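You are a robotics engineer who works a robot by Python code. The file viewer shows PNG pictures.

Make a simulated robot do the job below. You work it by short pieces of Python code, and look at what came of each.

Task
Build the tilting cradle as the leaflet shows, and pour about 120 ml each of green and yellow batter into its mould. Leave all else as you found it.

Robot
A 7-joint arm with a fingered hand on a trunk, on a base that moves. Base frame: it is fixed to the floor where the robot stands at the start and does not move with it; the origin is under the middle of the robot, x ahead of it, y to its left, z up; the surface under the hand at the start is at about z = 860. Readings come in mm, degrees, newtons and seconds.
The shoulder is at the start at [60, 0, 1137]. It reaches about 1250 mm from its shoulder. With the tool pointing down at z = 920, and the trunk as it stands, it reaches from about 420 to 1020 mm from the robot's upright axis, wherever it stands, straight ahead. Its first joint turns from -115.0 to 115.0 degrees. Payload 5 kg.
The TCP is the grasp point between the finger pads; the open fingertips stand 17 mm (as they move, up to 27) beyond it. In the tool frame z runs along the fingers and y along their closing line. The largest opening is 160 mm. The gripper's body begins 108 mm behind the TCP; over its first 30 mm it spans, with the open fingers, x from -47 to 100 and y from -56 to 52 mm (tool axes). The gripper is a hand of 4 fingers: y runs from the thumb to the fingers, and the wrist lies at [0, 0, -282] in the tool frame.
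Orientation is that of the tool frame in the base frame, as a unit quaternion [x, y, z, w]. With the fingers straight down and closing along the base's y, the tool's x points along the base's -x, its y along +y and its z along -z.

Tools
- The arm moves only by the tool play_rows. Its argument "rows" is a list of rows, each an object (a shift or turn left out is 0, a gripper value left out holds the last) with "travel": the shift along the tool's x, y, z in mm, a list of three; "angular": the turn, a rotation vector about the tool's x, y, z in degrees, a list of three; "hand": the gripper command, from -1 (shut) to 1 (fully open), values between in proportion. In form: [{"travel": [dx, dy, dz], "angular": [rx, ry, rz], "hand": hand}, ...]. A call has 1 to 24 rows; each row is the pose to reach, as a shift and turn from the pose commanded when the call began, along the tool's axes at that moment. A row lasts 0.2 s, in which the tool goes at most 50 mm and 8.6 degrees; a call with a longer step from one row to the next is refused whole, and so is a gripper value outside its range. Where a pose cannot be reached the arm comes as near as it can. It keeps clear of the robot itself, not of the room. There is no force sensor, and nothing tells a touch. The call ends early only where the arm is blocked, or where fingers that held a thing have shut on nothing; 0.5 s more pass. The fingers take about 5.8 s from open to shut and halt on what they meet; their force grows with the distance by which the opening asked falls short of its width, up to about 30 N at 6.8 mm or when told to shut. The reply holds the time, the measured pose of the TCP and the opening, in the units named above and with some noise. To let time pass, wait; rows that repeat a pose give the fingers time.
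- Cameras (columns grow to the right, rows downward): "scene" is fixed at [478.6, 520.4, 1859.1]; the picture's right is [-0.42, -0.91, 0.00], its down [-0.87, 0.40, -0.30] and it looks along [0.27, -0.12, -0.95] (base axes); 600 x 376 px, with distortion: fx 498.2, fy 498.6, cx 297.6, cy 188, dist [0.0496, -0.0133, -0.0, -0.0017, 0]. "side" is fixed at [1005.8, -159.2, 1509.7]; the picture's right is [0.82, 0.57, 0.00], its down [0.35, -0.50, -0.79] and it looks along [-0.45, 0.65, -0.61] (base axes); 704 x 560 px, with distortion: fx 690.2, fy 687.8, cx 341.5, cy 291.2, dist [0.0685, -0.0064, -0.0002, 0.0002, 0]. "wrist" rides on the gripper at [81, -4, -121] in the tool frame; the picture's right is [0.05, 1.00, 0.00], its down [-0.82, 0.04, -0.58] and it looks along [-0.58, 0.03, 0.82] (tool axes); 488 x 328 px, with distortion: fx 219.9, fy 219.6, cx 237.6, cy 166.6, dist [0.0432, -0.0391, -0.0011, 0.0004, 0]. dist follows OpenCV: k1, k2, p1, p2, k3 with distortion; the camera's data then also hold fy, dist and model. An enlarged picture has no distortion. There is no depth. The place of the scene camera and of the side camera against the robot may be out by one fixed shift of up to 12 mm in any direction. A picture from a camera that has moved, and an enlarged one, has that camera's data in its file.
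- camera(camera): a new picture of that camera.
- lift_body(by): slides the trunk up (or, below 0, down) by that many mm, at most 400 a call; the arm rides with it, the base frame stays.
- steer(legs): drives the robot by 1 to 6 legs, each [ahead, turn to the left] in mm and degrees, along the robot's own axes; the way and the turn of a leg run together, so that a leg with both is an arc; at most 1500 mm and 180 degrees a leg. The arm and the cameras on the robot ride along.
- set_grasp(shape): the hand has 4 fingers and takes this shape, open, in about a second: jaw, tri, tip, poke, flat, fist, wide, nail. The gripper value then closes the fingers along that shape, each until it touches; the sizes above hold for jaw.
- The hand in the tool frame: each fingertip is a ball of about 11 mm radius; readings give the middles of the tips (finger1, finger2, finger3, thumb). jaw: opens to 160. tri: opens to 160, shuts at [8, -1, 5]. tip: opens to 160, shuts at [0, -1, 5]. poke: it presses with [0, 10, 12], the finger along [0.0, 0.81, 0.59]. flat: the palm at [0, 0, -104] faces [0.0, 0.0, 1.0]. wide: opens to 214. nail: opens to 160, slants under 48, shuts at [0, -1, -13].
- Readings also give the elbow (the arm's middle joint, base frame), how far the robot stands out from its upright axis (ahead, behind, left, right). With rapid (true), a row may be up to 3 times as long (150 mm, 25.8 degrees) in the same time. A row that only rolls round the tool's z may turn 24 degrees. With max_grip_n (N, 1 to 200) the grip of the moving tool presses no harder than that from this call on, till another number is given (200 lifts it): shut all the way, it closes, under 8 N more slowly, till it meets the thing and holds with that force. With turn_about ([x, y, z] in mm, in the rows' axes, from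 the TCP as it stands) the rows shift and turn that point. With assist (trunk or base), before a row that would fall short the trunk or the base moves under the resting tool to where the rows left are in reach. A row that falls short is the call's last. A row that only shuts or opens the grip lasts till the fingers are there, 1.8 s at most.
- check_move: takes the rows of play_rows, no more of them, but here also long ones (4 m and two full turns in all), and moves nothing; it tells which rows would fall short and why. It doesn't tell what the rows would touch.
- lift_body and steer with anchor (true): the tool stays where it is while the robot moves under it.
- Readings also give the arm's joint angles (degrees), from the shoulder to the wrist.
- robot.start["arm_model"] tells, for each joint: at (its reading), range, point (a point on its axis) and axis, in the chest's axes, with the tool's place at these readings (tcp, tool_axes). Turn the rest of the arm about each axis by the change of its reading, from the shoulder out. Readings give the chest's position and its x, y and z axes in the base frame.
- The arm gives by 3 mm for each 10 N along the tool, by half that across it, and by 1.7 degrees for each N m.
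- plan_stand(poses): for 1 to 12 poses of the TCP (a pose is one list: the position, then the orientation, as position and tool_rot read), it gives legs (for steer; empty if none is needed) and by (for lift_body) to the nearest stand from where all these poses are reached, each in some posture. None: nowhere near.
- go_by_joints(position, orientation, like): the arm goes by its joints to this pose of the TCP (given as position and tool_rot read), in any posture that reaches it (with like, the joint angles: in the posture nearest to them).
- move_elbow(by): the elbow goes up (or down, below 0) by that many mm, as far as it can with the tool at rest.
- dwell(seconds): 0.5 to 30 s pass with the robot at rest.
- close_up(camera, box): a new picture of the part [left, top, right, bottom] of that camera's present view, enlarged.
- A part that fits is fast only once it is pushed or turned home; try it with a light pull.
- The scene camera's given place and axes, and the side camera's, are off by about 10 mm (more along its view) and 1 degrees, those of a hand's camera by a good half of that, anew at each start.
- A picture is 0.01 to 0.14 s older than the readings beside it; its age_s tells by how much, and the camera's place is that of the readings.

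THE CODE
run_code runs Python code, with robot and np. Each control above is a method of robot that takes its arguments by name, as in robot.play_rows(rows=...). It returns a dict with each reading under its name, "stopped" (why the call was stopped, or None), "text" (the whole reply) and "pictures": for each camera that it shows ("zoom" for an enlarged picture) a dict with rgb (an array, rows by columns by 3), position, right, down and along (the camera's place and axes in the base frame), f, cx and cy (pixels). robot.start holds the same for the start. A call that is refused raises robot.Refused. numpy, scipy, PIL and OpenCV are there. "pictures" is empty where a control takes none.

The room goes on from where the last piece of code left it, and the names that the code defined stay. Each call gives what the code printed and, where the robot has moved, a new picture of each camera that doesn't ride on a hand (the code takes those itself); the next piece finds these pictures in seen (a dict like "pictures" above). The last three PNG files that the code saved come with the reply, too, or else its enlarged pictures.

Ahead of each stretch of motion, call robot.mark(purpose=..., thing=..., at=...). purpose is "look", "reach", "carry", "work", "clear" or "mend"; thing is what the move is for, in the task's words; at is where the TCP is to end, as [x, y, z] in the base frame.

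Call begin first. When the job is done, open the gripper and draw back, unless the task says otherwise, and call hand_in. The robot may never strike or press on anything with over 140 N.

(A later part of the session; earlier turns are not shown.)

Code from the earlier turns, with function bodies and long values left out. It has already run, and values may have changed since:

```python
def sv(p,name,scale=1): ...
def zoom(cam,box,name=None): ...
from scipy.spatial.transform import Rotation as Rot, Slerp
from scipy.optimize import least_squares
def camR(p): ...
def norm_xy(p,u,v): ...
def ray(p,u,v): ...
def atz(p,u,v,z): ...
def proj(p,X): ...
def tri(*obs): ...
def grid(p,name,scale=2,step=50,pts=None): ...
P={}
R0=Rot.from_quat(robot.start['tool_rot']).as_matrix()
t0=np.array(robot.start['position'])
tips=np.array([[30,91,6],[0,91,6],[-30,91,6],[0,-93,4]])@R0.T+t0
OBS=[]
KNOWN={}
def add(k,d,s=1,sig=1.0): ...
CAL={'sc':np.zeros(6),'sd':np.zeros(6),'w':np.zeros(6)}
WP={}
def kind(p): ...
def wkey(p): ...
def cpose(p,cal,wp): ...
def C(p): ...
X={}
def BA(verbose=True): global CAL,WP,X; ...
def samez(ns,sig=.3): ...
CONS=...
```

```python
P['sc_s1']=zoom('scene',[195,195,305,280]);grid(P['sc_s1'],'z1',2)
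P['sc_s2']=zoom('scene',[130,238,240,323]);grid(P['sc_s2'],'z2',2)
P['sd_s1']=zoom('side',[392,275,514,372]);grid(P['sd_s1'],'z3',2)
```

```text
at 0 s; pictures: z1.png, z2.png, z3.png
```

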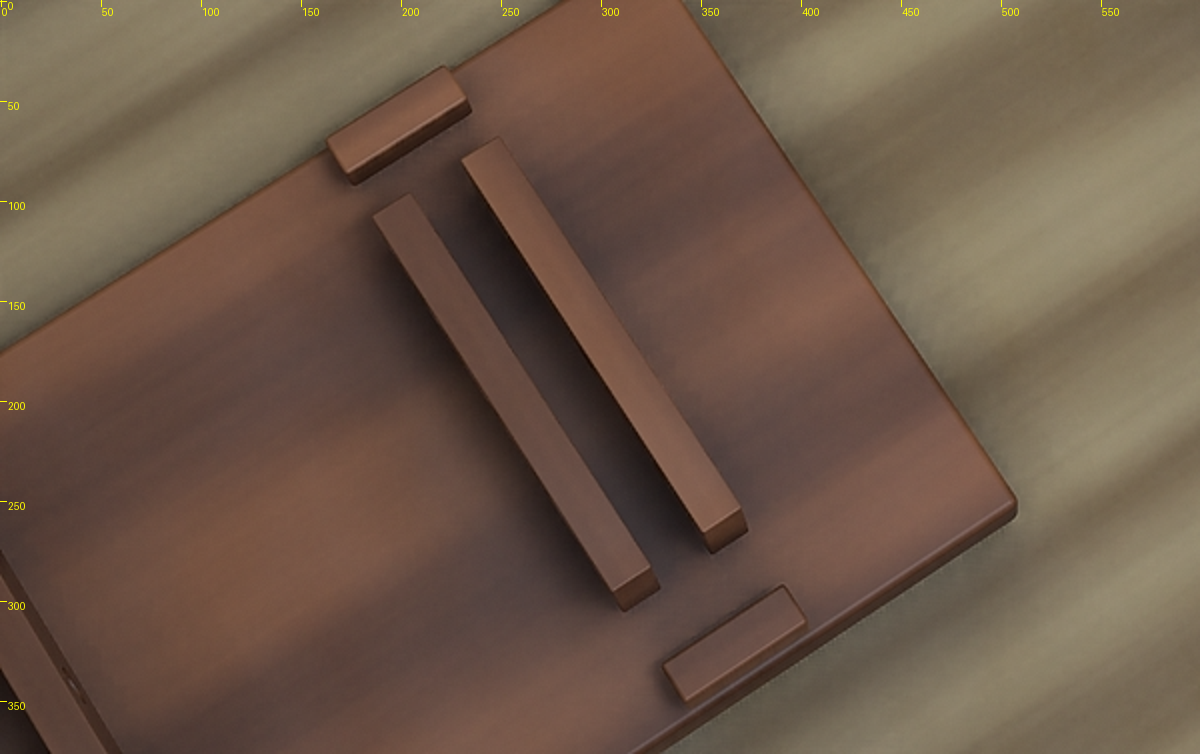

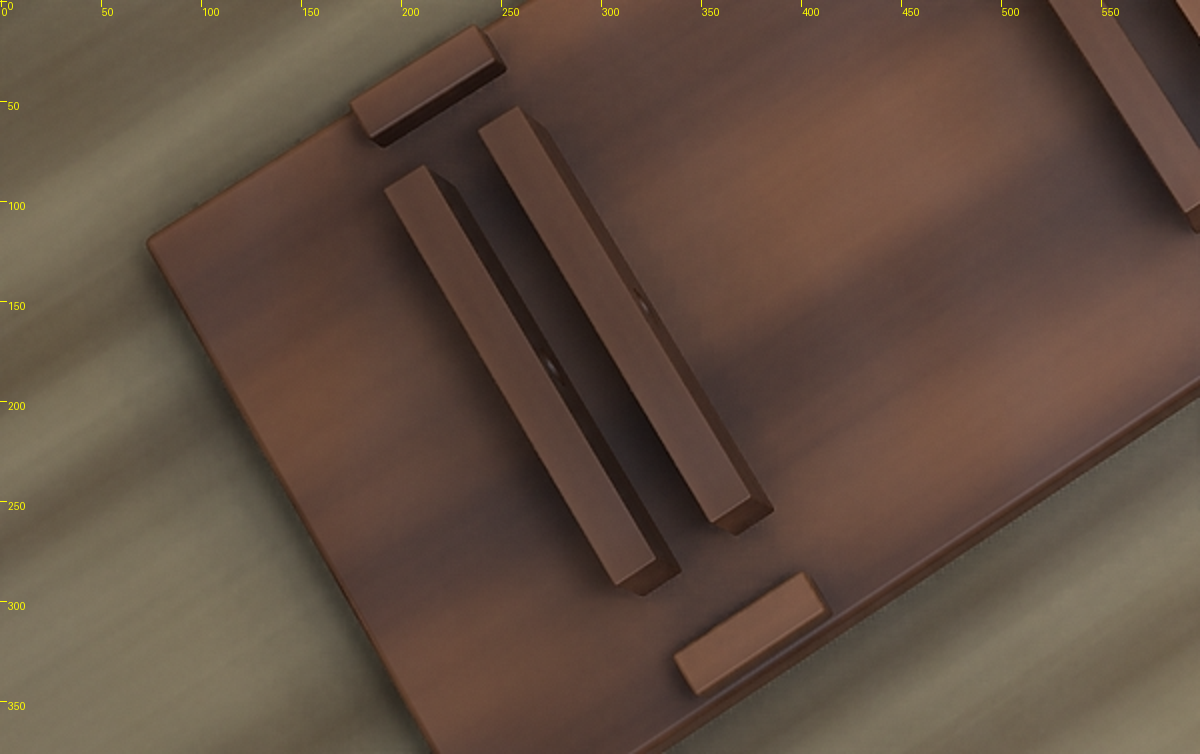

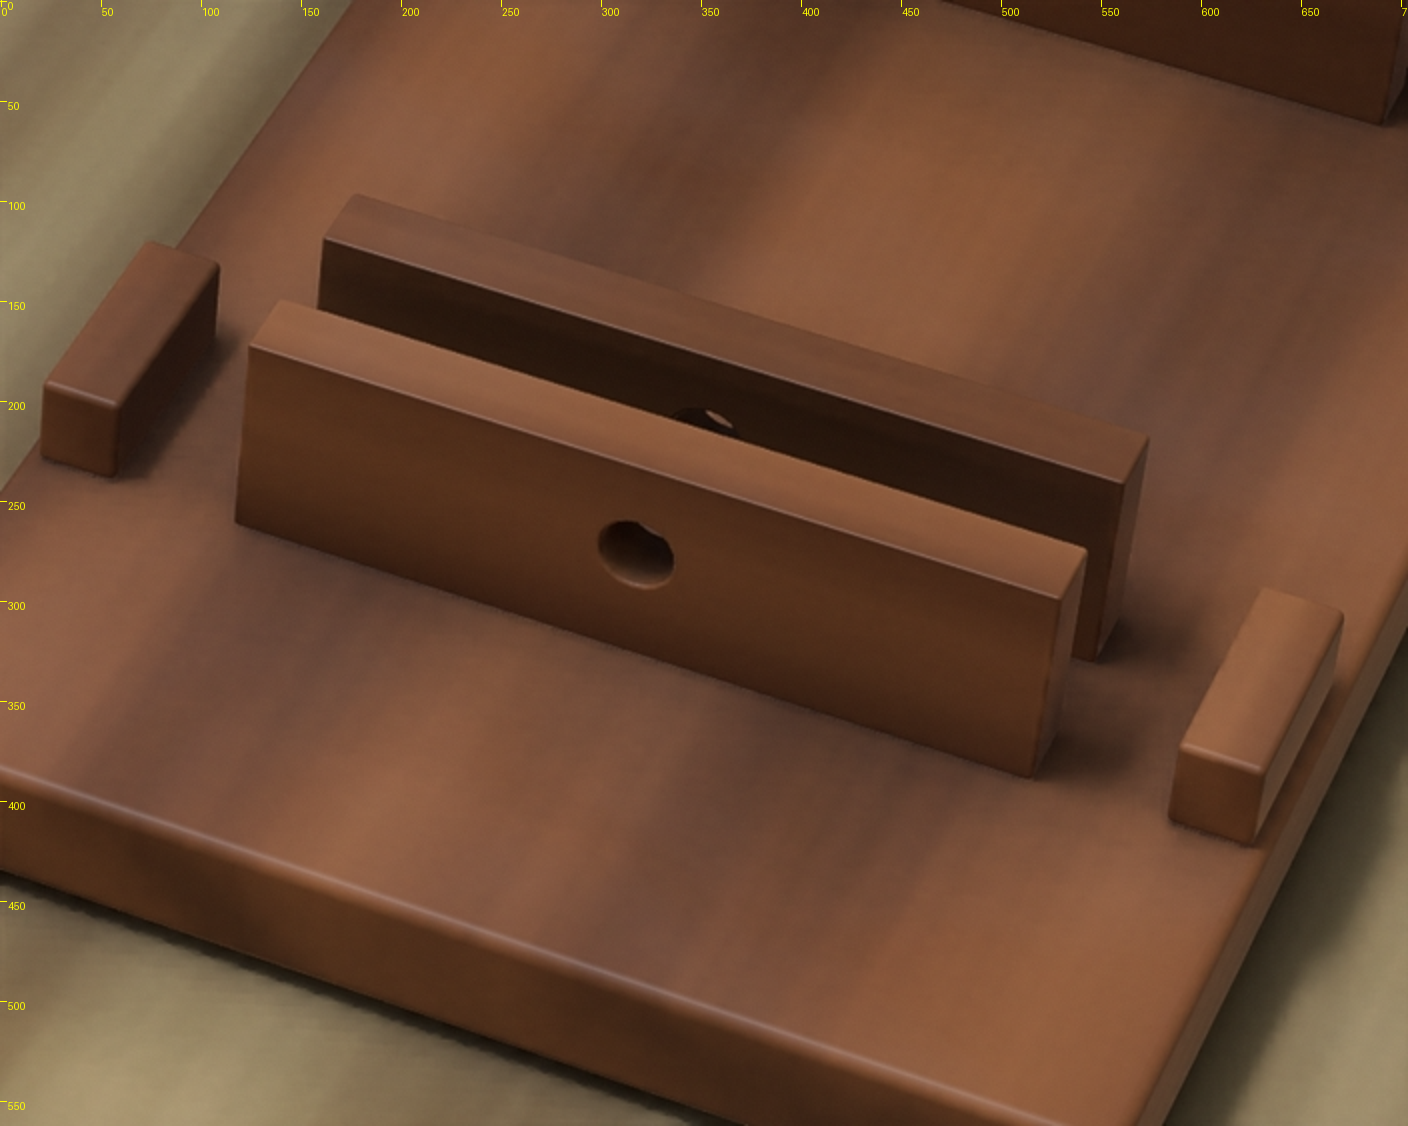

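```python
OBS=[o for o in OBS if not(o[0] in('sc_base','sd_base') and o[1] in('w1n','w1f')) and not (o[0]=='sc_base' and o[1] in ('w4n','w4f'))]
add('sc_s1',{'w1n':(741,507),'t2n':(702,531),'t3n':(651,566),'t4n':(611,591),'w1f':(499,137),'t2f':(461,160),'t3f':(411,193),'t4f':(373,216),'b1n':(748,530),
 's1n_a':(783,585),'s1n_b':(662,665),'s1f_a':(468,98),'s1f_b':(348,175)},2)
add('sd_s1',{'w1n':(249,344),'t2n':(281,299),'t3n':(323,238),'t4n':(355,193),'w1f':(1060,599),'t2f':(1087,549),'t3f':(1123,484),'t4f':(1149,436),'b1n':(235,522),'b1f':(1032,779),'H1':(636,555),
 's1n_a':(118,406),'s1n_b':(220,263),'s1f_a':(1181,745),'s1f_b':(1265,587)},2)
add('sc_s2',{'t5n':(750,496),'t6n':(711,522),'t7n':(656,558),'w4n':(616,584),'t5f':(519,106),'t6f':(479,131),'t7f':(424,165),'w4f':(384,190),
 's2n_a':(805,572),'s2n_b':(674,657),'s2f_a':(497,57),'s2f_b':(371,137)},2)
CONS[1]=samez(['w1n','w1f','w4n','w4f','t2n','t3n','t4n','t2f','t3f','t4f'])
BA(False)
zt=X['w1n'][2]
def ob(k,n): return [(u,v) for kk,m,u,v,s in OBS if kk==k and m==n][0]
def baseframe():
    global BO,BR
    zt=np.mean([X[n][2] for n in ['w1n','w1f','w4n','w4f']])
    BO=np.mean([X[n] for n in ['w1n','w1f','w4n','w4f']],0)
    ey=X['w4n']+X['w4f']-X['w1n']-X['w1f'];ex=X['w1f']+X['w4f']-X['w1n']-X['w4n']
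    a=np.degrees(np.arctan2(-ey[0]+ex[1],ey[1]+ex[0]));BR=Rot.from_euler('z',a,degrees=True).as_matrix();print('base',BO,a)
baseframe()
for k,n,u,v,s in OBS:
    if k in('sc_s1','sc_s2'):
        p=X[n] if n in X else atz(C(k),u,v,zt if n[0]=='t' else X['s1n_a'][2])
        print(n,(p-BO)@BR)
def onplane(p,u,v,p0,nrm):
    o,d=ray(p,u,v);return o+d*np.dot(p0-o,nrm)/np.dot(d,nrm)
for uv in [(636,555),(598,545),(675,567),(1032,779)]: print((onplane(C('sd_s1'),uv[0]/2-.25,uv[1]/2-.25,X['w1n'],BR[:,1])-BO)@BR)
for uv in [(400,893),(393,1000)]: print((onplane(C('sd_s1'),uv[0]/2-.25,uv[1]/2-.25,X['nearR'],BR[:,1])-BO)@BR)
for n,uv in dict(e1=(200,375),e2=(440,222),e3=(545,140),b1=(225,62),b2=(330,3),l1=(2,228),l2=(78,372),r1=(440,0),r2=(555,126)).items(): print(n,atz(C('sc0'),*uv,862))
P['sd_s2']=zoom('side',[425,215,547,312]);grid(P['sd_s2'],'z1',2)
P['sc_pin']=zoom('scene',[260,25,360,88]);grid(P['sc_pin'],'z2',2)
P['w_pin']=zoom('wrist',[205,222,287,277]);grid(P['w_pin'],'z3',2)
```

```text
rms 0.32066995889607164 {'sc': array([-1.05,  9.06,  2.58,  0.74,  0.27,  1.33]), 'sd': array([ 0.02,  5.7 ,  8.94,  0.1 , -0.37, -0.3 ]), 'w': array([-1.98, -0.12,  6.76,  0.07, -0.18,  0.15])}
base [697.84 595.44 907.01] 7.756652778161413
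w1n [-49.91 -86.41   0.09]
t2n [-49.78 -76.74   0.07]
t3n [-49.89 -63.47   0.05]
t4n [-49.78 -53.47   0.06]
w1f [ 49.83 -86.66  -0.  ]
t2f [ 49.86 -76.86   0.04]
t3f [ 49.84 -63.68   0.  ]
t4f [ 49.87 -53.95   0.05]
b1n [-49.82 -86.43 -27.36]
s1n_a [-66.21 -85.61 -16.1 ]
s1n_b [-66.18 -54.24 -16.12]
s1f_a [ 66.16 -86.38 -15.73]
s1f_b [ 66.25 -54.41 -16.28]
t5n [-49.64  54.14   0.09]
t6n [-49.73  63.67   0.09]
t7n [-49.73  76.99   0.09]
w4n [-49.98  86.33  -0.08]
t5f [49.83 53.64  0.09]
t6f [49.87 63.51  0.09]
t7f [50.   76.99  0.09]
w4f [50.06 86.73 -0.01]
s2n_a [-66.76  54.07 -16.1 ]
s2n_b [-66.52  86.1  -16.1 ]
s2f_a [ 66.92  53.88 -16.1 ]
s2f_b [ 66.74  85.64 -16.1 ]
[ -0.07 -86.41 -13.15]
[ -4.77 -86.41 -13.45]
[  4.75 -86.41 -13.1 ]
[ 49.98 -86.41 -27.6 ]
[  -6.98 -140.64  -25.25]
[  -6.51 -140.64  -41.7 ]
e1 [515.01 707.23 862.  ]
e2 [569.68 156.33 862.  ]
e3 [ 627.4  -136.96  862.  ]
b1 [1105.34  401.75  862.  ]
b2 [1141.92  115.18  862.  ]
l1 [947.47 955.64 862.  ]
l2 [619.93 905.47 862.  ]
r1 [1033.97 -120.92  862.  ]
r2 [ 645.28 -174.58  862.  ]
at 0 s; pictures: z1.png, z2.png, z3.png
```

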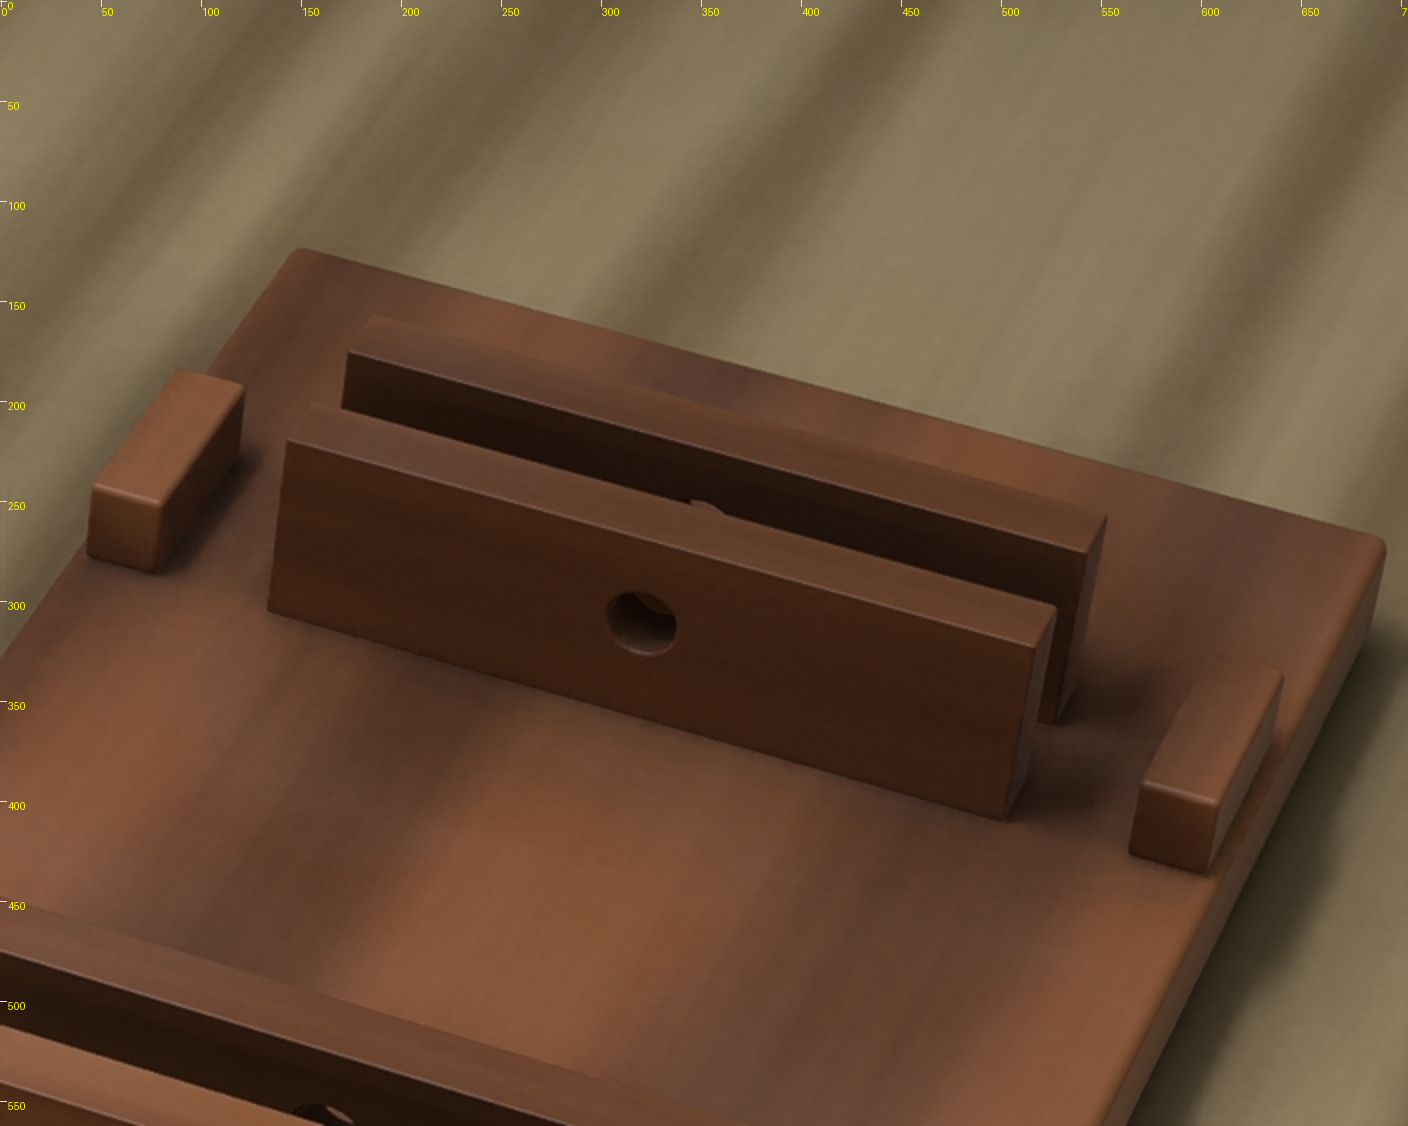

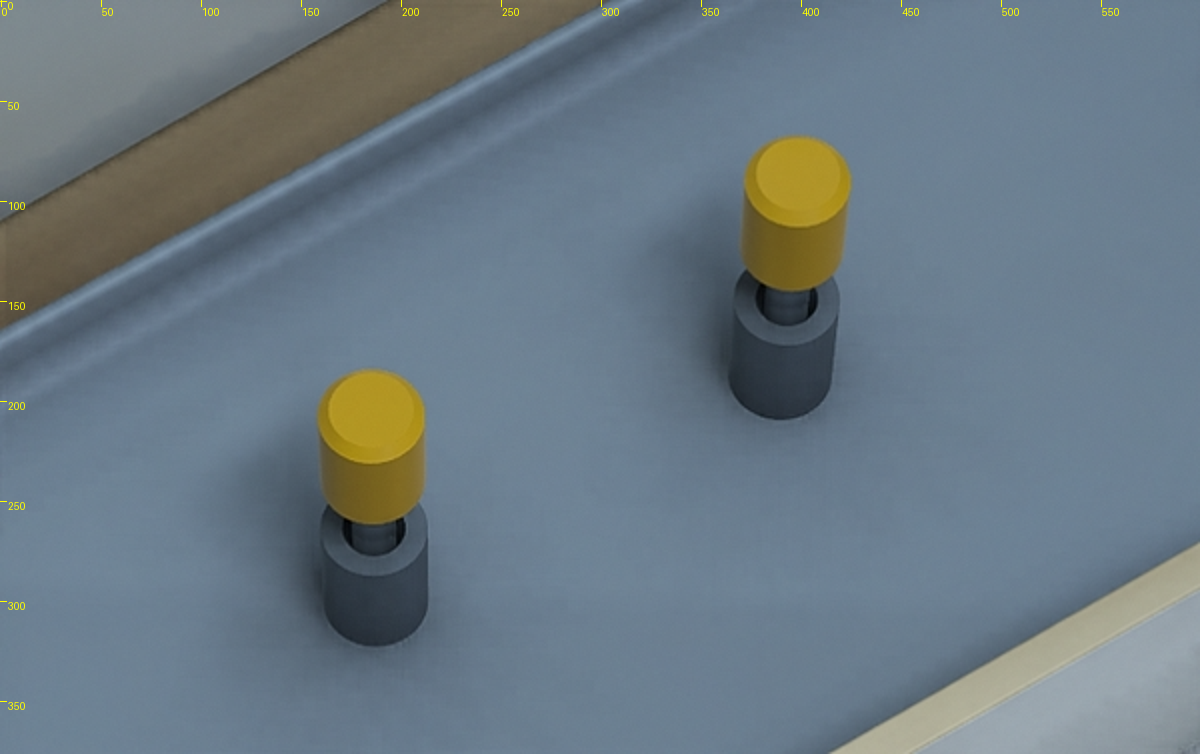

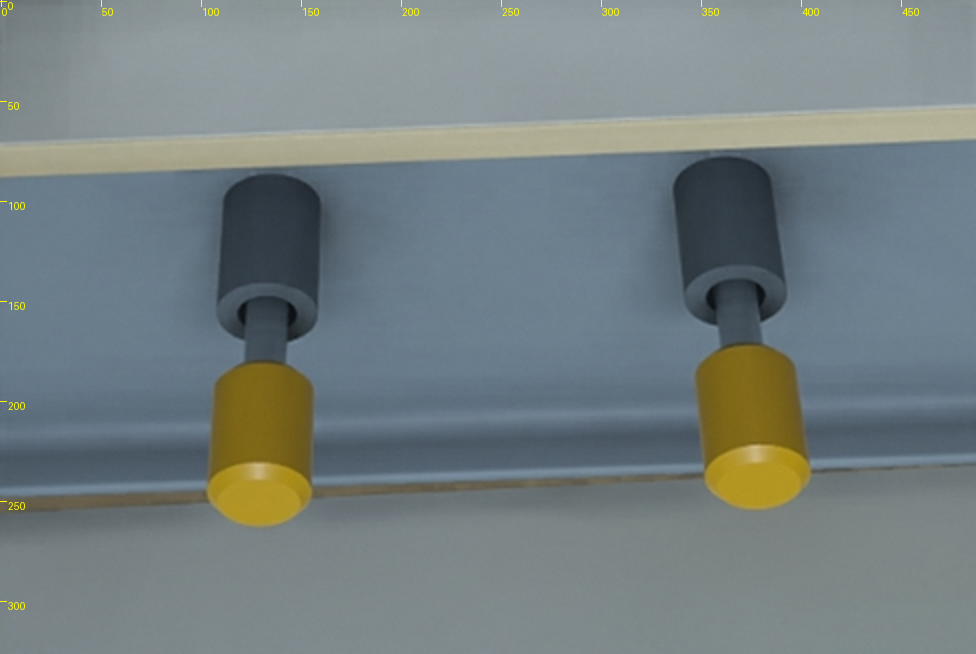

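```python
OBS=[o for o in OBS if not(o[0]=='sd_base' and o[1] in ('w4n','w4f')) and o[1]!='pinL']
add('sd_s2',{'t5n':(287,439),'t7n':(348,352),'w4n':(374,315),'t5f':(1034,647),'t6f':(1057,605),'t7f':(1087,553),'w4f':(1108,514),'s2n_a':(162,503),'s2n_b':(245,386),'s2f_a':(1143,782),'H2i':(642,623)},2)
add('sc_pin',{'pinL':(371,410),'pinR':(798,175),'sokL':(374,529),'sokR':(787,299)},2)
add('w_pin',{'pinL':(758,482),'pinR':(259,499),'sokL':(735,296),'sokR':(267,313)},2)
CONS.append(samez(['pinL','pinR']))
BA(False);baseframe()
for n in ['pinL','pinR','sokL','sokR','aT1','aT4','aH','bS1','bH','mNLb']: print(n,X[n])
P['w_gl']=zoom('wrist',[50,60,190,170]);grid(P['w_gl'],'z1',2)
P['w_jug']=zoom('wrist',[150,50,350,195]);grid(P['w_jug'],'z2',2)
P['sd_jug']=zoom('side',[160,330,410,530]);grid(P['sd_jug'],'z3',2)
P['sd_gl']=zoom('side',[110,480,260,560])
```

```text
rms 0.277358660477565 {'sc': array([-1.83,  9.41,  2.64,  0.76,  0.33,  1.33]), 'sd': array([ 0.77,  3.87,  8.41, -0.05, -0.43, -0.29]), 'w': array([-1.94,  0.02,  6.63,  0.11, -0.24,  0.11])}
base [697.98 595.34 906.36] 7.702372887917551
pinL [1007.16  281.7   929.19]
pinR [1017.08  191.81  929.22]
sokL [1006.81  281.75  890.76]
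sokR [1016.76  191.84  890.89]
aT1 [904.49  53.48 946.25]
aT4 [906.9   33.59 946.16]
aH [910.43 -10.18 884.11]
bS1 [1004.89   64.13  925.65]
bH [1011.82   -0.46  882.25]
mNLb [821.72 331.57 866.73]
at 0 s; pictures: z1.png, z2.png, z3.png
```

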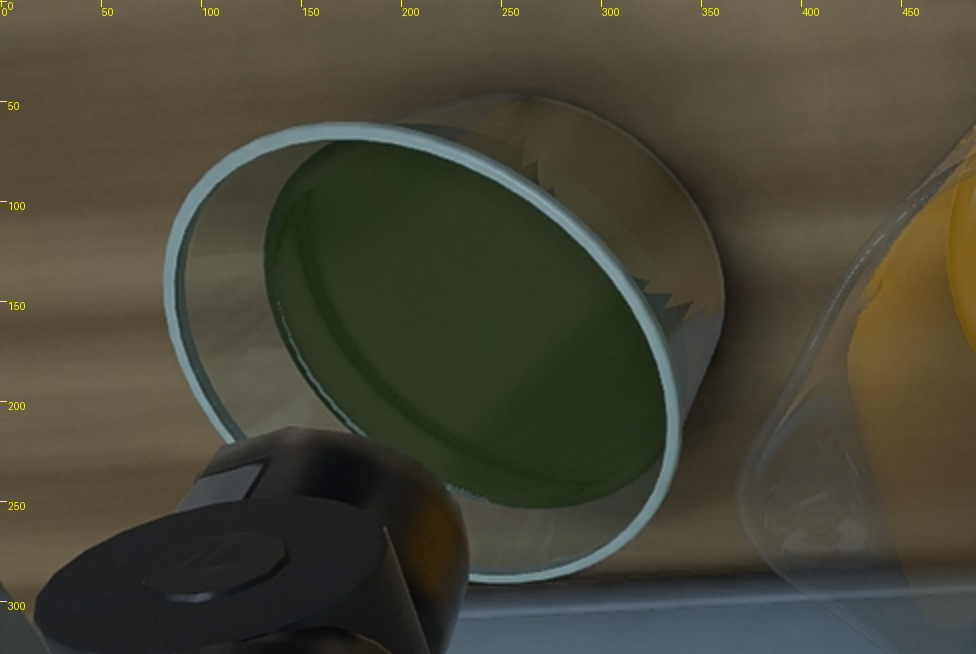

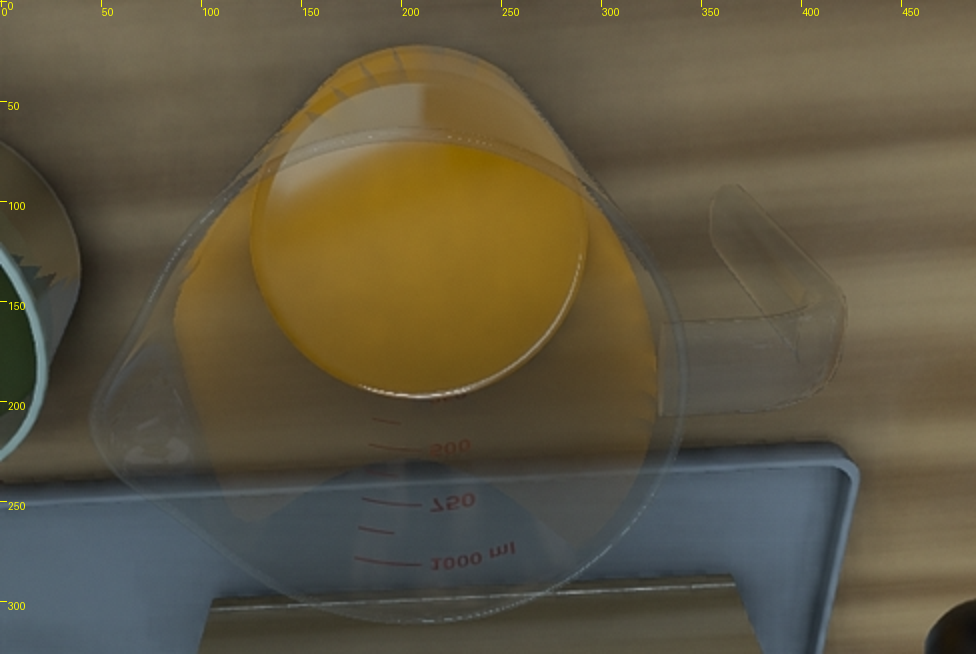

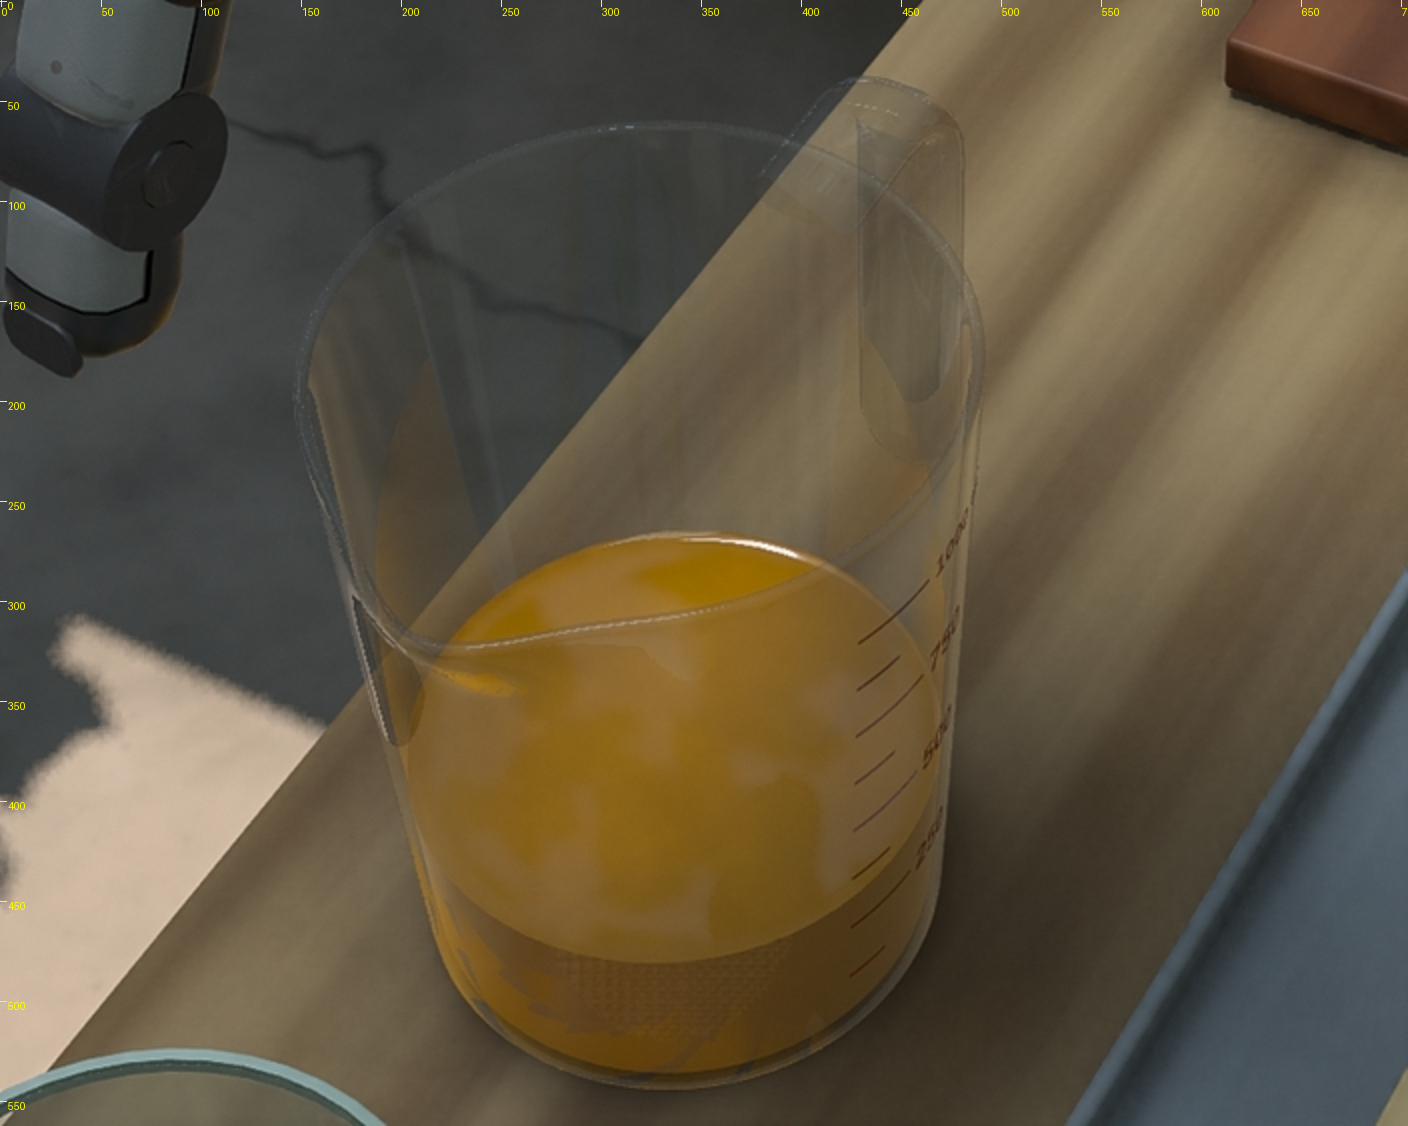

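```python
def circ(obs,x0,fixz=None):
    rs=[ray(C(k),(u+.5)/s-.5,(v+.5)/s-.5) for k,s,pts in obs for u,v in pts]
    def f(x):
        z=x[2] if fixz is None else fixz
        return [np.linalg.norm((o+d*(z-o[2])/d[2])[:2]-x[:2])-x[3] for o,d in rs]+[0 if fixz is None else x[2]-fixz]
    s=least_squares(f,x0);return s.x,round(float(s.fun.std()),2)
CO={}
CO['g_rim']=[('w_gl',2,[(163,285),(340,122),(682,430),(510,583),(200,180),(530,180),(640,300),(650,530),(200,400)]),('sd_gl',1,[(385,268),(619,480),(41,555),(150,360),(540,325)])]
CO['g_liq']=[('w_gl',2,[(264,255),(300,165),(540,508),(640,475),(310,370)]),('sd_gl',1,[(385,366),(114,560),(595,530),(220,425),(520,412)])]
CO['g_bot']=[('w_gl',2,[(515,93),(600,112),(680,180),(724,295)])]
CO['j_rim']=[('w_jug',2,[(410,128),(690,370),(420,624),(600,200),(620,530),(280,155)]),('sd_jug',2,[(660,121),(294,400),(986,355),(420,190),(920,205),(880,535)])]
CO['j_liq']=[('w_jug',2,[(250,240),(588,235),(420,400),(410,82)]),('sd_jug',2,[(690,531),(407,770),(941,730),(665,963)])]
CO['j_bot']=[('w_jug',2,[(415,43),(350,62),(490,62)]),('sd_jug',2,[(665,1090),(500,1040),(850,1035),(930,930)])]
for k in CO: print(k,*circ(CO[k],[700,100,900,50],864 if k=='g_bot' else None))
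print('spout',tri((C('w_jug'),45,212),(C('sd_jug'),203,321)))
print('handle top',tri((C('w_jug'),415,178),(C('sd_jug'),455,50)))
print('handle bot',tri((C('w_jug'),364,103),(C('sd_jug'),450,222)))
AM=robot.start['arm_model'];JA=np.array(AM['axis']);JP=np.array(AM['point']);J0=np.array(AM['at']);JR=np.array(AM['range'])
JA/=np.linalg.norm(JA,axis=1)[:,None]
def rod(a,t):
    K=np.array([[0,-a[2],a[1]],[a[2],0,-a[0]],[-a[1],a[0],0]]);return np.eye(3)+np.sin(t)*K+(1-np.cos(t))*K@K
def FK(q,st):
    R=rod([0,0,1],np.radians(st[2]));t=np.array([st[0],st[1],st[3]],float);ps=[];ax=[]
    for i in range(7):
        ps.append(R@JP[i]+t);ax.append(R@JA[i])
        Ri=rod(JA[i],np.radians(q[i]-J0[i]));t=t+R@(JP[i]-Ri@JP[i]);R=R@Ri
    return R@np.array(AM['tcp'])+t,R@np.array(AM['tool_axes']).T,np.array(ps),np.array(ax)
def IK(p,R,q,st,it=60):
    q=np.array(q,float)
    for k in range(it):
        t,Rc,ps,ax=FK(q,st)
        e=np.r_[(p-t)/300,Rot.from_matrix(R@Rc.T).as_rotvec()]
        J=np.r_[np.cross(ax,t-ps).T/300,ax.T];Ji=J.T@np.linalg.inv(J@J.T+1e-3*np.eye(6))
        g=np.zeros(7);g[2]=-np.radians(q[2])*.2*(k<it-8)
        dq=np.degrees(Ji@e+(np.eye(7)-Ji@J)@g);q+=dq*min(1,12/np.abs(dq).max())
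    return q,np.linalg.norm(e)*300
Z=np.array([0,0,1.])
def frame(z,x):
    z=np.array(z,float);z/=np.linalg.norm(z);x=np.array(x,float);x=x-z*(x@z);x/=np.linalg.norm(x);return np.array([x,np.cross(z,x),z]).T
def sind(a): return np.sin(np.radians(a))
def cosd(a): return np.cos(np.radians(a))
def hd(a): return np.array([cosd(a),sind(a),0])
ex,ey=BR[:,0],BR[:,1];al=55
L={'pickA':([917,-28,912],frame(-Z,ey)),'putA':([706,668,925],frame(-Z,-ex)),'pickB':([1015,18,912],frame(-Z,ey)),'putB':([725,527,925],frame(-Z,ex)),
'pinR':([1013,192,921],frame(sind(al)*ex-cosd(al)*Z,Z)),'ins1':([712,480,897],frame(cosd(al)*ey-sind(al)*Z,-Z)),'ins2':([680,740,897],frame(-cosd(al)*ey-sind(al)*Z,-Z)),
'ins1up':([712,480,897],frame(cosd(40)*ey-sind(40)*Z,Z)),'ins2up':([680,740,897],frame(-cosd(40)*ey-sind(40)*Z,Z)),
'pinRlow':([1013,192,921],frame(sind(40)*hd(55)-cosd(40)*Z,-Z)),
'glass':([700,20,915],frame(ex-.2*Z,Z)),'jug':([690,200,930],frame(hd(30)-.2*Z,Z))}
L['gpourR']=([697,640,1040],rod(ex,np.radians(55))@L['glass'][1]);L['gpourL']=([697,550,1040],rod(ex,np.radians(-55))@L['glass'][1]);L['jpour']=([697,690,1080],rod(ex,np.radians(78))@L['jug'][1])
for st in [(120,0,0,1137),(150,130,35,1137),(110,250,50,1137)]:
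    print(st)
    for k,(p,R) in L.items():
        az=np.degrees(np.arctan2(p[1]-st[1],p[0]-st[0]))-st[2]
        q,e=IK(np.array(p),R,[-az,30,0,100,0,50 if R[2,2]<-.5 else -40,0],st);print(' ',k,np.round(q),round(e,1))
```

```text
g_rim [696.65  35.31 931.4   53.57] 0.46
g_liq [695.88  35.69 905.67  47.26] 0.56
g_bot [-330080.18  394790.58     864.    514983.38] 6.1
j_rim [ 675.38  195.12 1005.69   59.79] 0.63
j_liq [676.71 195.07 903.1   50.4 ] 0.79
j_bot [675.85 195.15 861.91  50.58] 0.31
spout (array([ 683.25,  124.64, 1003.35]), [1.0, 1.0])
handle top (array([664.39, 289.52, 989.54]), [0.6, 0.6])
handle bot (array([660.89, 288.55, 891.34]), [1.1, 1.1])
(120, 0, 0, 1137)
  pickA [  2.  43.   0.  90.  -0.  47. -10.] 0.0
  putA [-52.  54.   0.  66.  -0.  60. -46.] 0.0
  pickB [-1. 53.  0. 70. -0. 57. -6.] 0.0
  putB [-45.  44.  -1.  86.   1.  50. 126.] 0.0
  pinR [-13.  43.   3. 109.  15. -28.  80.] 0.0
  ins1 [ -10.   43.   27.  107.   38.   25. -193.] 0.0
  ins2 [-62.  85.  -2.  11. -20. 109.  51.] 46.5
  ins1up [-25.  43.   1. 110.  83.  47. -54.] 0.0
  ins2up [ -65.   87.    3.   11.  -32.  117. -130.] 86.9
  pinRlow [  14.   49.   26.   92.   36.   22. -177.] 0.0
  glass [   5.   54.    1.  155.  -12. -106.   83.] 0.0
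  jug [-12.  49.   1. 152. -17. -99.  83.] 0.0
  gpourR [-66.  43.   0. 111.  54. -68. 125.] 0.0
  gpourL [-67.  43.   0. 112.  73. -75.  11.] 0.0
  jpour [-64.  54.   1. 104.  37. -92. 148.] 0.0
(150, 130, 35, 1137)
  pickA [ 50.  43.   0.  89.  -0.  48. -23.] 0.0
  putA [-10.  40.   0.  94.  -0.  46. -53.] 0.0
  pickB [ 45.  52.   0.  71.  -0.  57. -18.] 0.0
  putB [ -0.  33.  -1. 107.   1.  40. 116.] 0.0
  pinR [ 40.  41.   5. 115.  -9. -31.  90.] 0.0
  ins1 [  44.   39.   31.  120.   38.   26. -207.] 0.0
  ins2 [-23.  61.  -0.  62. -21.  86.  57.] 0.0
  ins1up [ 25.  39.   0. 120.  76.  52. -64.] 0.0
  ins2up [ -25.   71.    0.   48.  -29.  103. -123.] 0.0
  pinRlow [  56.   47.   17.   94.   48.   33. -196.] 0.0
  glass [ 74.  51.   0. 150. -45. -93.  75.] 0.0
  jug [ 57.  50.   0. 153. -51. -93.  72.] 0.0
  gpourR [-24.  36.   1. 133.  44. -76. 138.] 0.0
  gpourL [-26.  36.   0. 134.  64. -79.  25.] 0.0
  jpour [ -22.   47.    2.  127.   32. -105.  158.] 0.0
(110, 250, 50, 1137)
  pickA [ 73.  53.   0.  70.  -0.  57. -31.] 0.0
  putA [ 17.  36.   0. 102.  -0.  43. -64.] 0.0
  pickB [ 68.  63.   0.  48.  -0.  68. -25.] 0.0
  putB [ 27.  32.  -1. 110.   1.  39. 104.] 0.0
  pinR [ 75.  46.  18. 105. -24. -23.  90.] 0.0
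  ins1 [  59.   37.   13.  116.   44.   41. -222.] 0.0
  ins2 [  0.  52.  -0.  80. -26.  74.  55.] 0.0
  ins1up [ 53.  42.   0. 114.  62.  58. -62.] 0.0
  ins2up [  -3.   60.    0.   71.  -33.   89. -122.] 0.0
  pinRlow [  72.   53.    6.   78.   48.   48. -197.] 0.0
  glass [ 99.  49.   0. 135. -56. -81.  87.] 0.0
  jug [ 88.  47.   0. 140. -67. -81.  84.] 0.0
  gpourR [  7.  34.   1. 143.  26. -80. 144.] 0.0
  gpourL [  6.  33.   0. 144.  46. -82.  33.] 0.0
  jpour [   9.   46.    2.  136.   18. -111.  162.] 0.0
at 0 s; pictures: none, as the robot has not moved
```

```python
c=C('sc_ch');zs=np.mean([X[n][2] for n in ['bS1','bS2','bS3','bS4']]);zT=np.mean([X[n][2] for n in ['aT1','aT2','aT3','aT4']])
h=lambda u,v:(u/2-.25,v/2-.25)
aS=[atz(c,*h(*uv),zs) for uv in [(1019,286),(989,248),(902,297),(933,338)]]
aT=[atz(c,*ob('sc_ch',n),zT) for n in ['aT1','aT2','aT3','aT4']]
cA=(aS[0]+aS[1]+aT[0]+aT[1])/4;d=(aT[0]+aT[1]-aS[0]-aS[1])/2;yawA=np.degrees(np.arctan2(d[1],d[0]));print(cA,np.linalg.norm(d[:2]),yawA)
RA=rod(Z,np.radians(yawA));cA[2]=866.7
for p in aS+aT+[X['aV'],X['aH']]: print((p-cA)@RA)
for uv in [(916,367),(484,713),(616,568),(730,542)]: print((onplane(c,*h(*uv),aT[0],RA[:,1])-cA)@RA)
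for a,b in [((502,705),(973,429)),((243,375),(705,112))]:
    d=atz(c,*h(*a),878)-atz(c,*h(*b),878);print(np.degrees(np.arctan2(d[1],d[0])),np.linalg.norm(d))
print([X[n] for n in ['bS1','bS2']])
st=(130,160,52,1137)
for k,(p,R) in list(L.items())[:7]:
    az=np.degrees(np.arctan2(p[1]-st[1],p[0]-st[0]))-st[2]
    q,e=IK(np.array(p),R,[-az,30,0,100,0,50 if R[2,2]<-.5 else -40,0],st);print(' ',k,np.round(q),round(e,1))
print(robot.plan_stand(poses=[list(map(float,p))+Rot.from_matrix(R).as_quat().tolist() for p,R in list(L.values())[:7]])['text'])
```

```text
[917.55 -10.67 936.07] 130.43836855365228 96.47666783975875
[-64.96   5.59  58.93]
[-65.48  -5.59  58.93]
[-41.87  -5.84  58.93]
[-41.14   6.01  58.93]
[65.26  5.85 79.8 ]
[65.18 -5.85 79.8 ]
[45.21 -5.78 79.8 ]
[45.21  5.75 79.8 ]
[37.42  5.87 35.56]
[ 1.29  7.02 17.41]
[-40.17   5.85  48.97]
[64.14  5.85 -0.16]
[37.35  5.85 35.5 ]
[-0.13  5.85 14.48]
96.53379205773608 131.62045604898913
96.65458341575021 130.93255432879278
[array([1004.89,   64.13,  925.65]), array([1016.27,   65.42,  925.72])]
  pickA [ 69.  47.   0.  81.  -0.  52. -25.] 0.0
  putA [ 12.  39.   0.  95.  -0.  46. -57.] 0.0
  pickB [ 65.  57.   0.  61.  -0.  62. -20.] 0.0
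  putB [ 21.  33.  -1. 106.   1.  40. 111.] 0.0
  pinR [ 63.  43.   8. 110. -15. -27.  92.] 0.0
  ins1 [  58.   38.   21.  117.   44.   33. -215.] 0.0
  ins2 [ -3.  59.  -0.  67. -23.  82.  56.] 0.0
legs: [[0.0, 45.0], [318.2, 0.0], [0.0, -45.0]]
by: 0.0
at 0 s; pictures: scene, side
```

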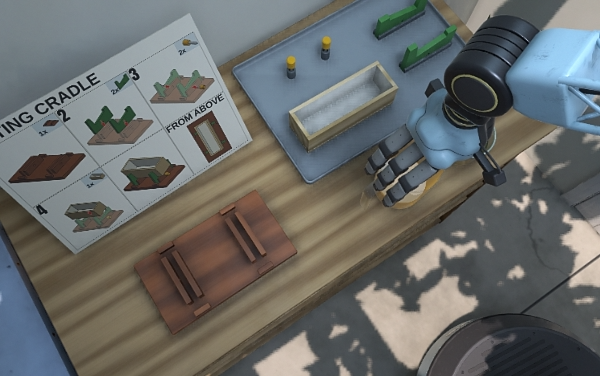

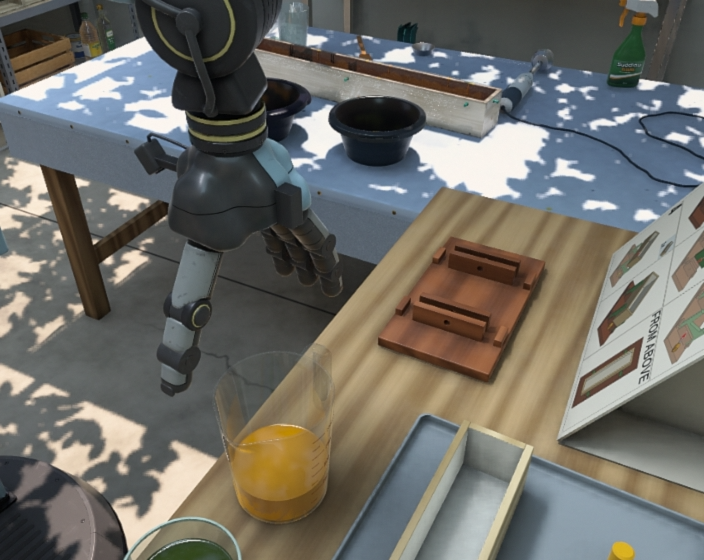

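```python
robot.mark(purpose='reach',thing='cradle parts',at=[646,201,1084])
r=robot.steer(legs=[[0,52],[208,0]],anchor=True);print(r['text'])
```

```text
t: 11.9
position: [647.2, 202.3, 1083.2]
tool_rot: [-0.001, 1.0, 0.001, -0.002]
gripper_width: 159.9
shape: jaw
fingertips: [[30.0, 90.2, 6.0], [0.2, 89.9, 6.5], [-30.6, 89.7, 5.8], [0.0, -91.9, 3.7]]
joint angles: [43.0, 6.2, -8.9, 123.9, 1.4, 50.1, -92.1]
elbow: [265.4, 213.1, 1629.3]
trunk travel left (down, up): [-492.0, 498.0]
robot x, y, heading: [129.4, 160.1, 50.3]
stands out: [463.0, 310.0, 350.0, 450.0]
chest position: [132.9, 161.8, 1137.2]
chest axes: [[0.6344, 0.773, -0.0004], [-0.773, 0.6344, 0.0], [0.0002, 0.0003, 1.0]]
at 12 s; pictures: scene, side
```

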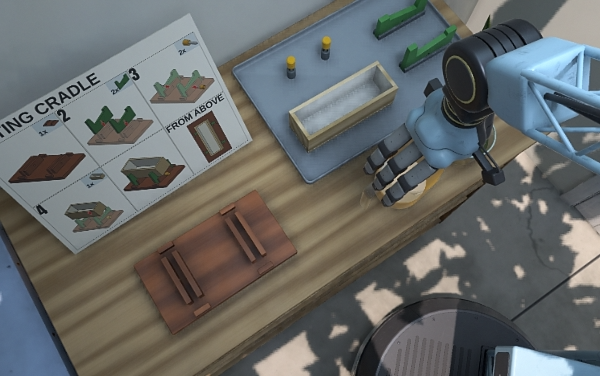

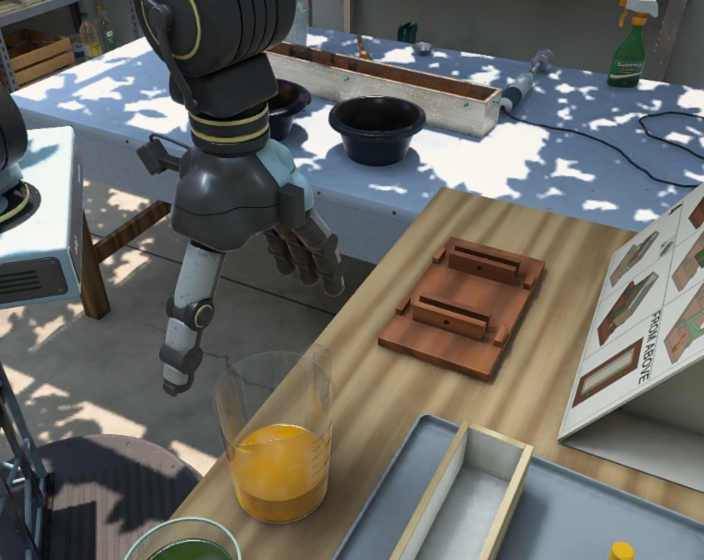

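```python
from scipy.interpolate import PchipInterpolator
def orth(R):
    U,_,Vt=np.linalg.svd(R);return U@Vt
Rt0=orth(np.array(robot.start['chest axes']).T@np.array(AM['tool_axes']).T)
RCT=Rt0.T@orth(camR(P['w0']));TCT=np.array([80.8,-3.9,-120.6])
def wpose(p=None):
    if p is None: p=robot.camera(camera='wrist')['pictures']['wrist']
    R=orth(camR(p))@RCT.T;return p['position']-R@TCT,R
cp,cR=wpose();print(cp,Rot.from_matrix(cR).as_quat().round(4).tolist())
LOG=[];last=r
def G(w): return float(np.clip(-1+w/80,-1,1))
def rv(R): return np.degrees(Rot.from_matrix(R).as_rotvec())
def mkrows(poses,hands=None):
    rows=[]
    for i,(p,R) in enumerate(poses):
        d={'travel':(cR.T@(p-cp)).tolist(),'angular':rv(cR.T@R).tolist()}
        if hands is not None and hands[i] is not None: d['hand']=hands[i]
        rows.append(d)
    return rows
def report(r):
    wp,wR=wpose();Rr=Rot.from_quat(r['tool_rot']).as_matrix()
    LOG.append((cp.copy(),cR.copy(),np.array(r['position']),Rr,wp,wR))
    print('t',r['t'],'stop',r['stopped'],'cmd',cp,'read-cmd',r['position']-cp,rv(Rr@cR.T),'cam-cmd',wp-cp,rv(wR@cR.T))
    print('  w',r['gripper_width'],'tips',np.array(r['fingertips']).tolist(),'q',np.array(r['joint angles']).tolist(),'chest z',r['chest position'][2])
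def play(poses,hands=None,**kw):
    global cp,cR,last
    for i in range(0,len(poses),24):
        ps=poses[i:i+24]
        r=robot.play_rows(rows=mkrows(ps,None if hands is None else hands[i:i+24]),**kw);last=r
        cp,cR=np.array(ps[-1][0],float),ps[-1][1].copy();report(r)
        if r['stopped'] or not r['text'].startswith('t:'):
            print(r['text'])
            if r['stopped']: raise RuntimeError('stopped')
    return r
def path(wps,v=42,wv=7.5,nmin=2,start=None):
    pts=[start or (cp,cR)]+[(np.array(p,float),R) for p,R in wps]
    for i in range(1,len(pts)):
        if pts[i][1] is None: pts[i]=(pts[i][0],pts[i-1][1])
    seg=[max(np.linalg.norm(b[0]-a[0])/v,np.linalg.norm(rv(a[1].T@b[1]))/wv,1e-3) for a,b in zip(pts,pts[1:])]
    s=np.r_[0,np.cumsum(seg)];sl=Slerp(s,Rot.from_matrix([p[1] for p in pts]));pc=PchipInterpolator(s,[p[0] for p in pts])
    u=np.linspace(0,s[-1],600);pp=pc(u);rr=sl(u)
    cost=np.r_[0,np.cumsum(np.maximum(np.linalg.norm(np.diff(pp,axis=0),axis=1)/v,np.degrees((rr[:-1].inv()*rr[1:]).magnitude())/wv)+1e-9)]
    n=nmin
    while True:
        k=np.arange(n);sp=np.minimum(1,np.minimum((k+1)/2.5,(n-k)/3.))
        if sp.sum()>=cost[-1]: break
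        n+=1
    uu=np.clip(np.interp(np.cumsum(sp)/sp.sum()*cost[-1],cost,u),0,s[-1])
    return [(pc(x),sl(x).as_matrix()) for x in uu]
def go(wps,w=None,v=42,wv=7.5,nmin=2,**kw):
    ps=path(wps,v,wv,nmin);return play(ps,None if w is None else [G(w)]*len(ps),**kw)
def stand(): return (last['chest position'][0],last['chest position'][1],np.degrees(np.arctan2(last['chest axes'][0][1],last['chest axes'][0][0])),last['chest position'][2])
def sim(ps,every=4,st=None,q=None):
    q=np.array(last['joint angles'] if q is None else q,float)
    for i,(p,R) in enumerate(ps):
        q,e=IK(p,R,q,st or stand(),12)
        if i%every==0 or i==len(ps)-1: print(i,np.round(p),np.round(q),round(e,1))
    return q
gA=cA+RA@[-18,0,45];RgA=frame(-Z,RA[:,0])
robot.mark(purpose='reach',thing='first green cheek',at=(gA+[0,0,75]).tolist())
go([(gA+[-25,22,135],RgA),(gA+[0,0,75],RgA)],w=50,nmin=18)
P['w1']=robot.camera(camera='wrist')['pictures']['wrist'];grid(P['w1'],'z1',2,pts=proj(C('w1'),aS+aT+[X[n] for n in ['bS1','bS2','bS3','bS4']]))
```

```text
[ 646.99  203.52 1084.41] [-0.0018, 1.0, 0.0013, -0.0012]
t 15.9 stop None cmd [919.58 -28.55 986.7 ] read-cmd [-0.78 -0.55  0.3 ] [-0.09  0.08 -0.31] cam-cmd [-0.66 -0.05  2.05] [-0.1  -0.03 -0.16]
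  w 49.5 tips [[29.4, 35.2, 6.2], [0.3, 34.6, 5.7], [-30.0, 35.4, 6.3], [-0.1, -38.1, 3.8]] q [53.7, 44.8, -23.7, 79.0, 19.1, 60.1, -36.5] chest z 1137.2
at 16 s; pictures: scene, side, z1.png
```

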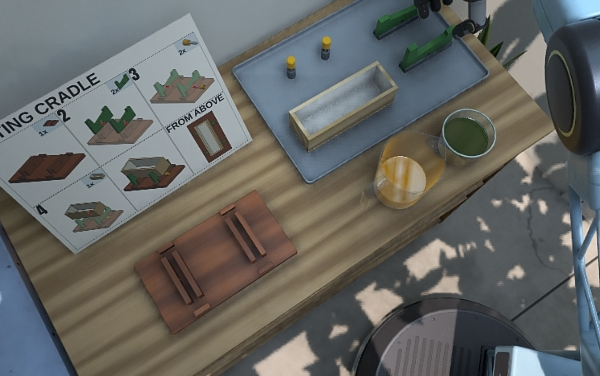

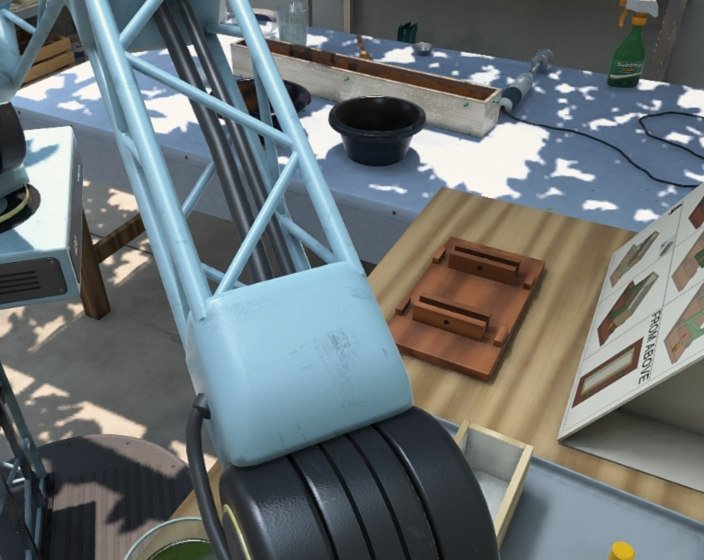

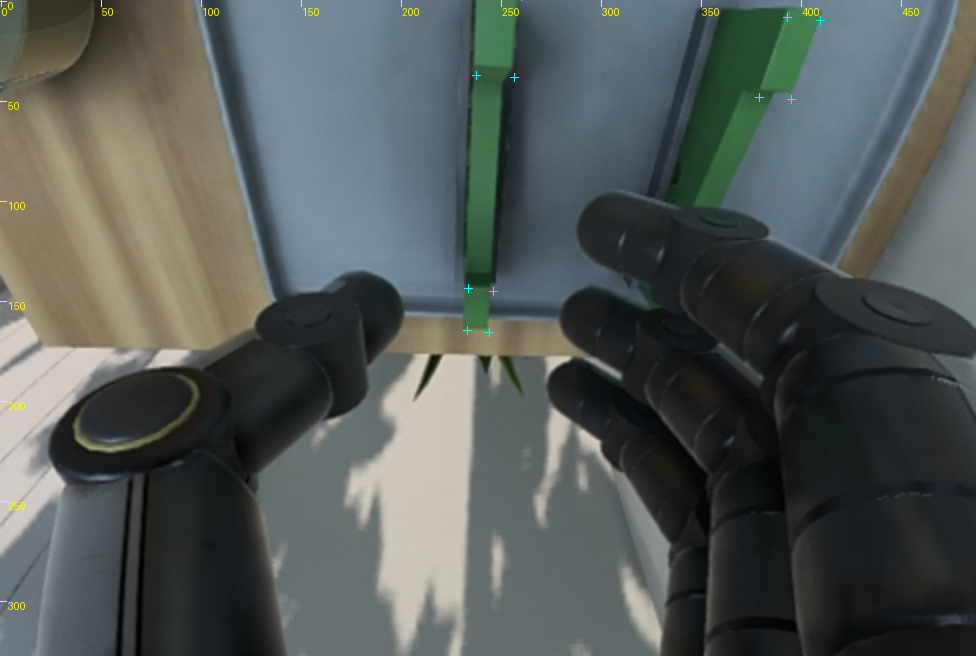

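```python
P['w1a']=zoom('wrist',[215,0,425,141]);grid(P['w1a'],'z1',2)
P['w1b']=zoom('wrist',[190,115,290,182]);grid(P['w1b'],'z2',2)
P['sc_ves']=zoom('scene',[350,105,515,215]);grid(P['sc_ves'],'z3',2)
```

```text
at 16 s; pictures: z1.png, z2.png, z3.png
```

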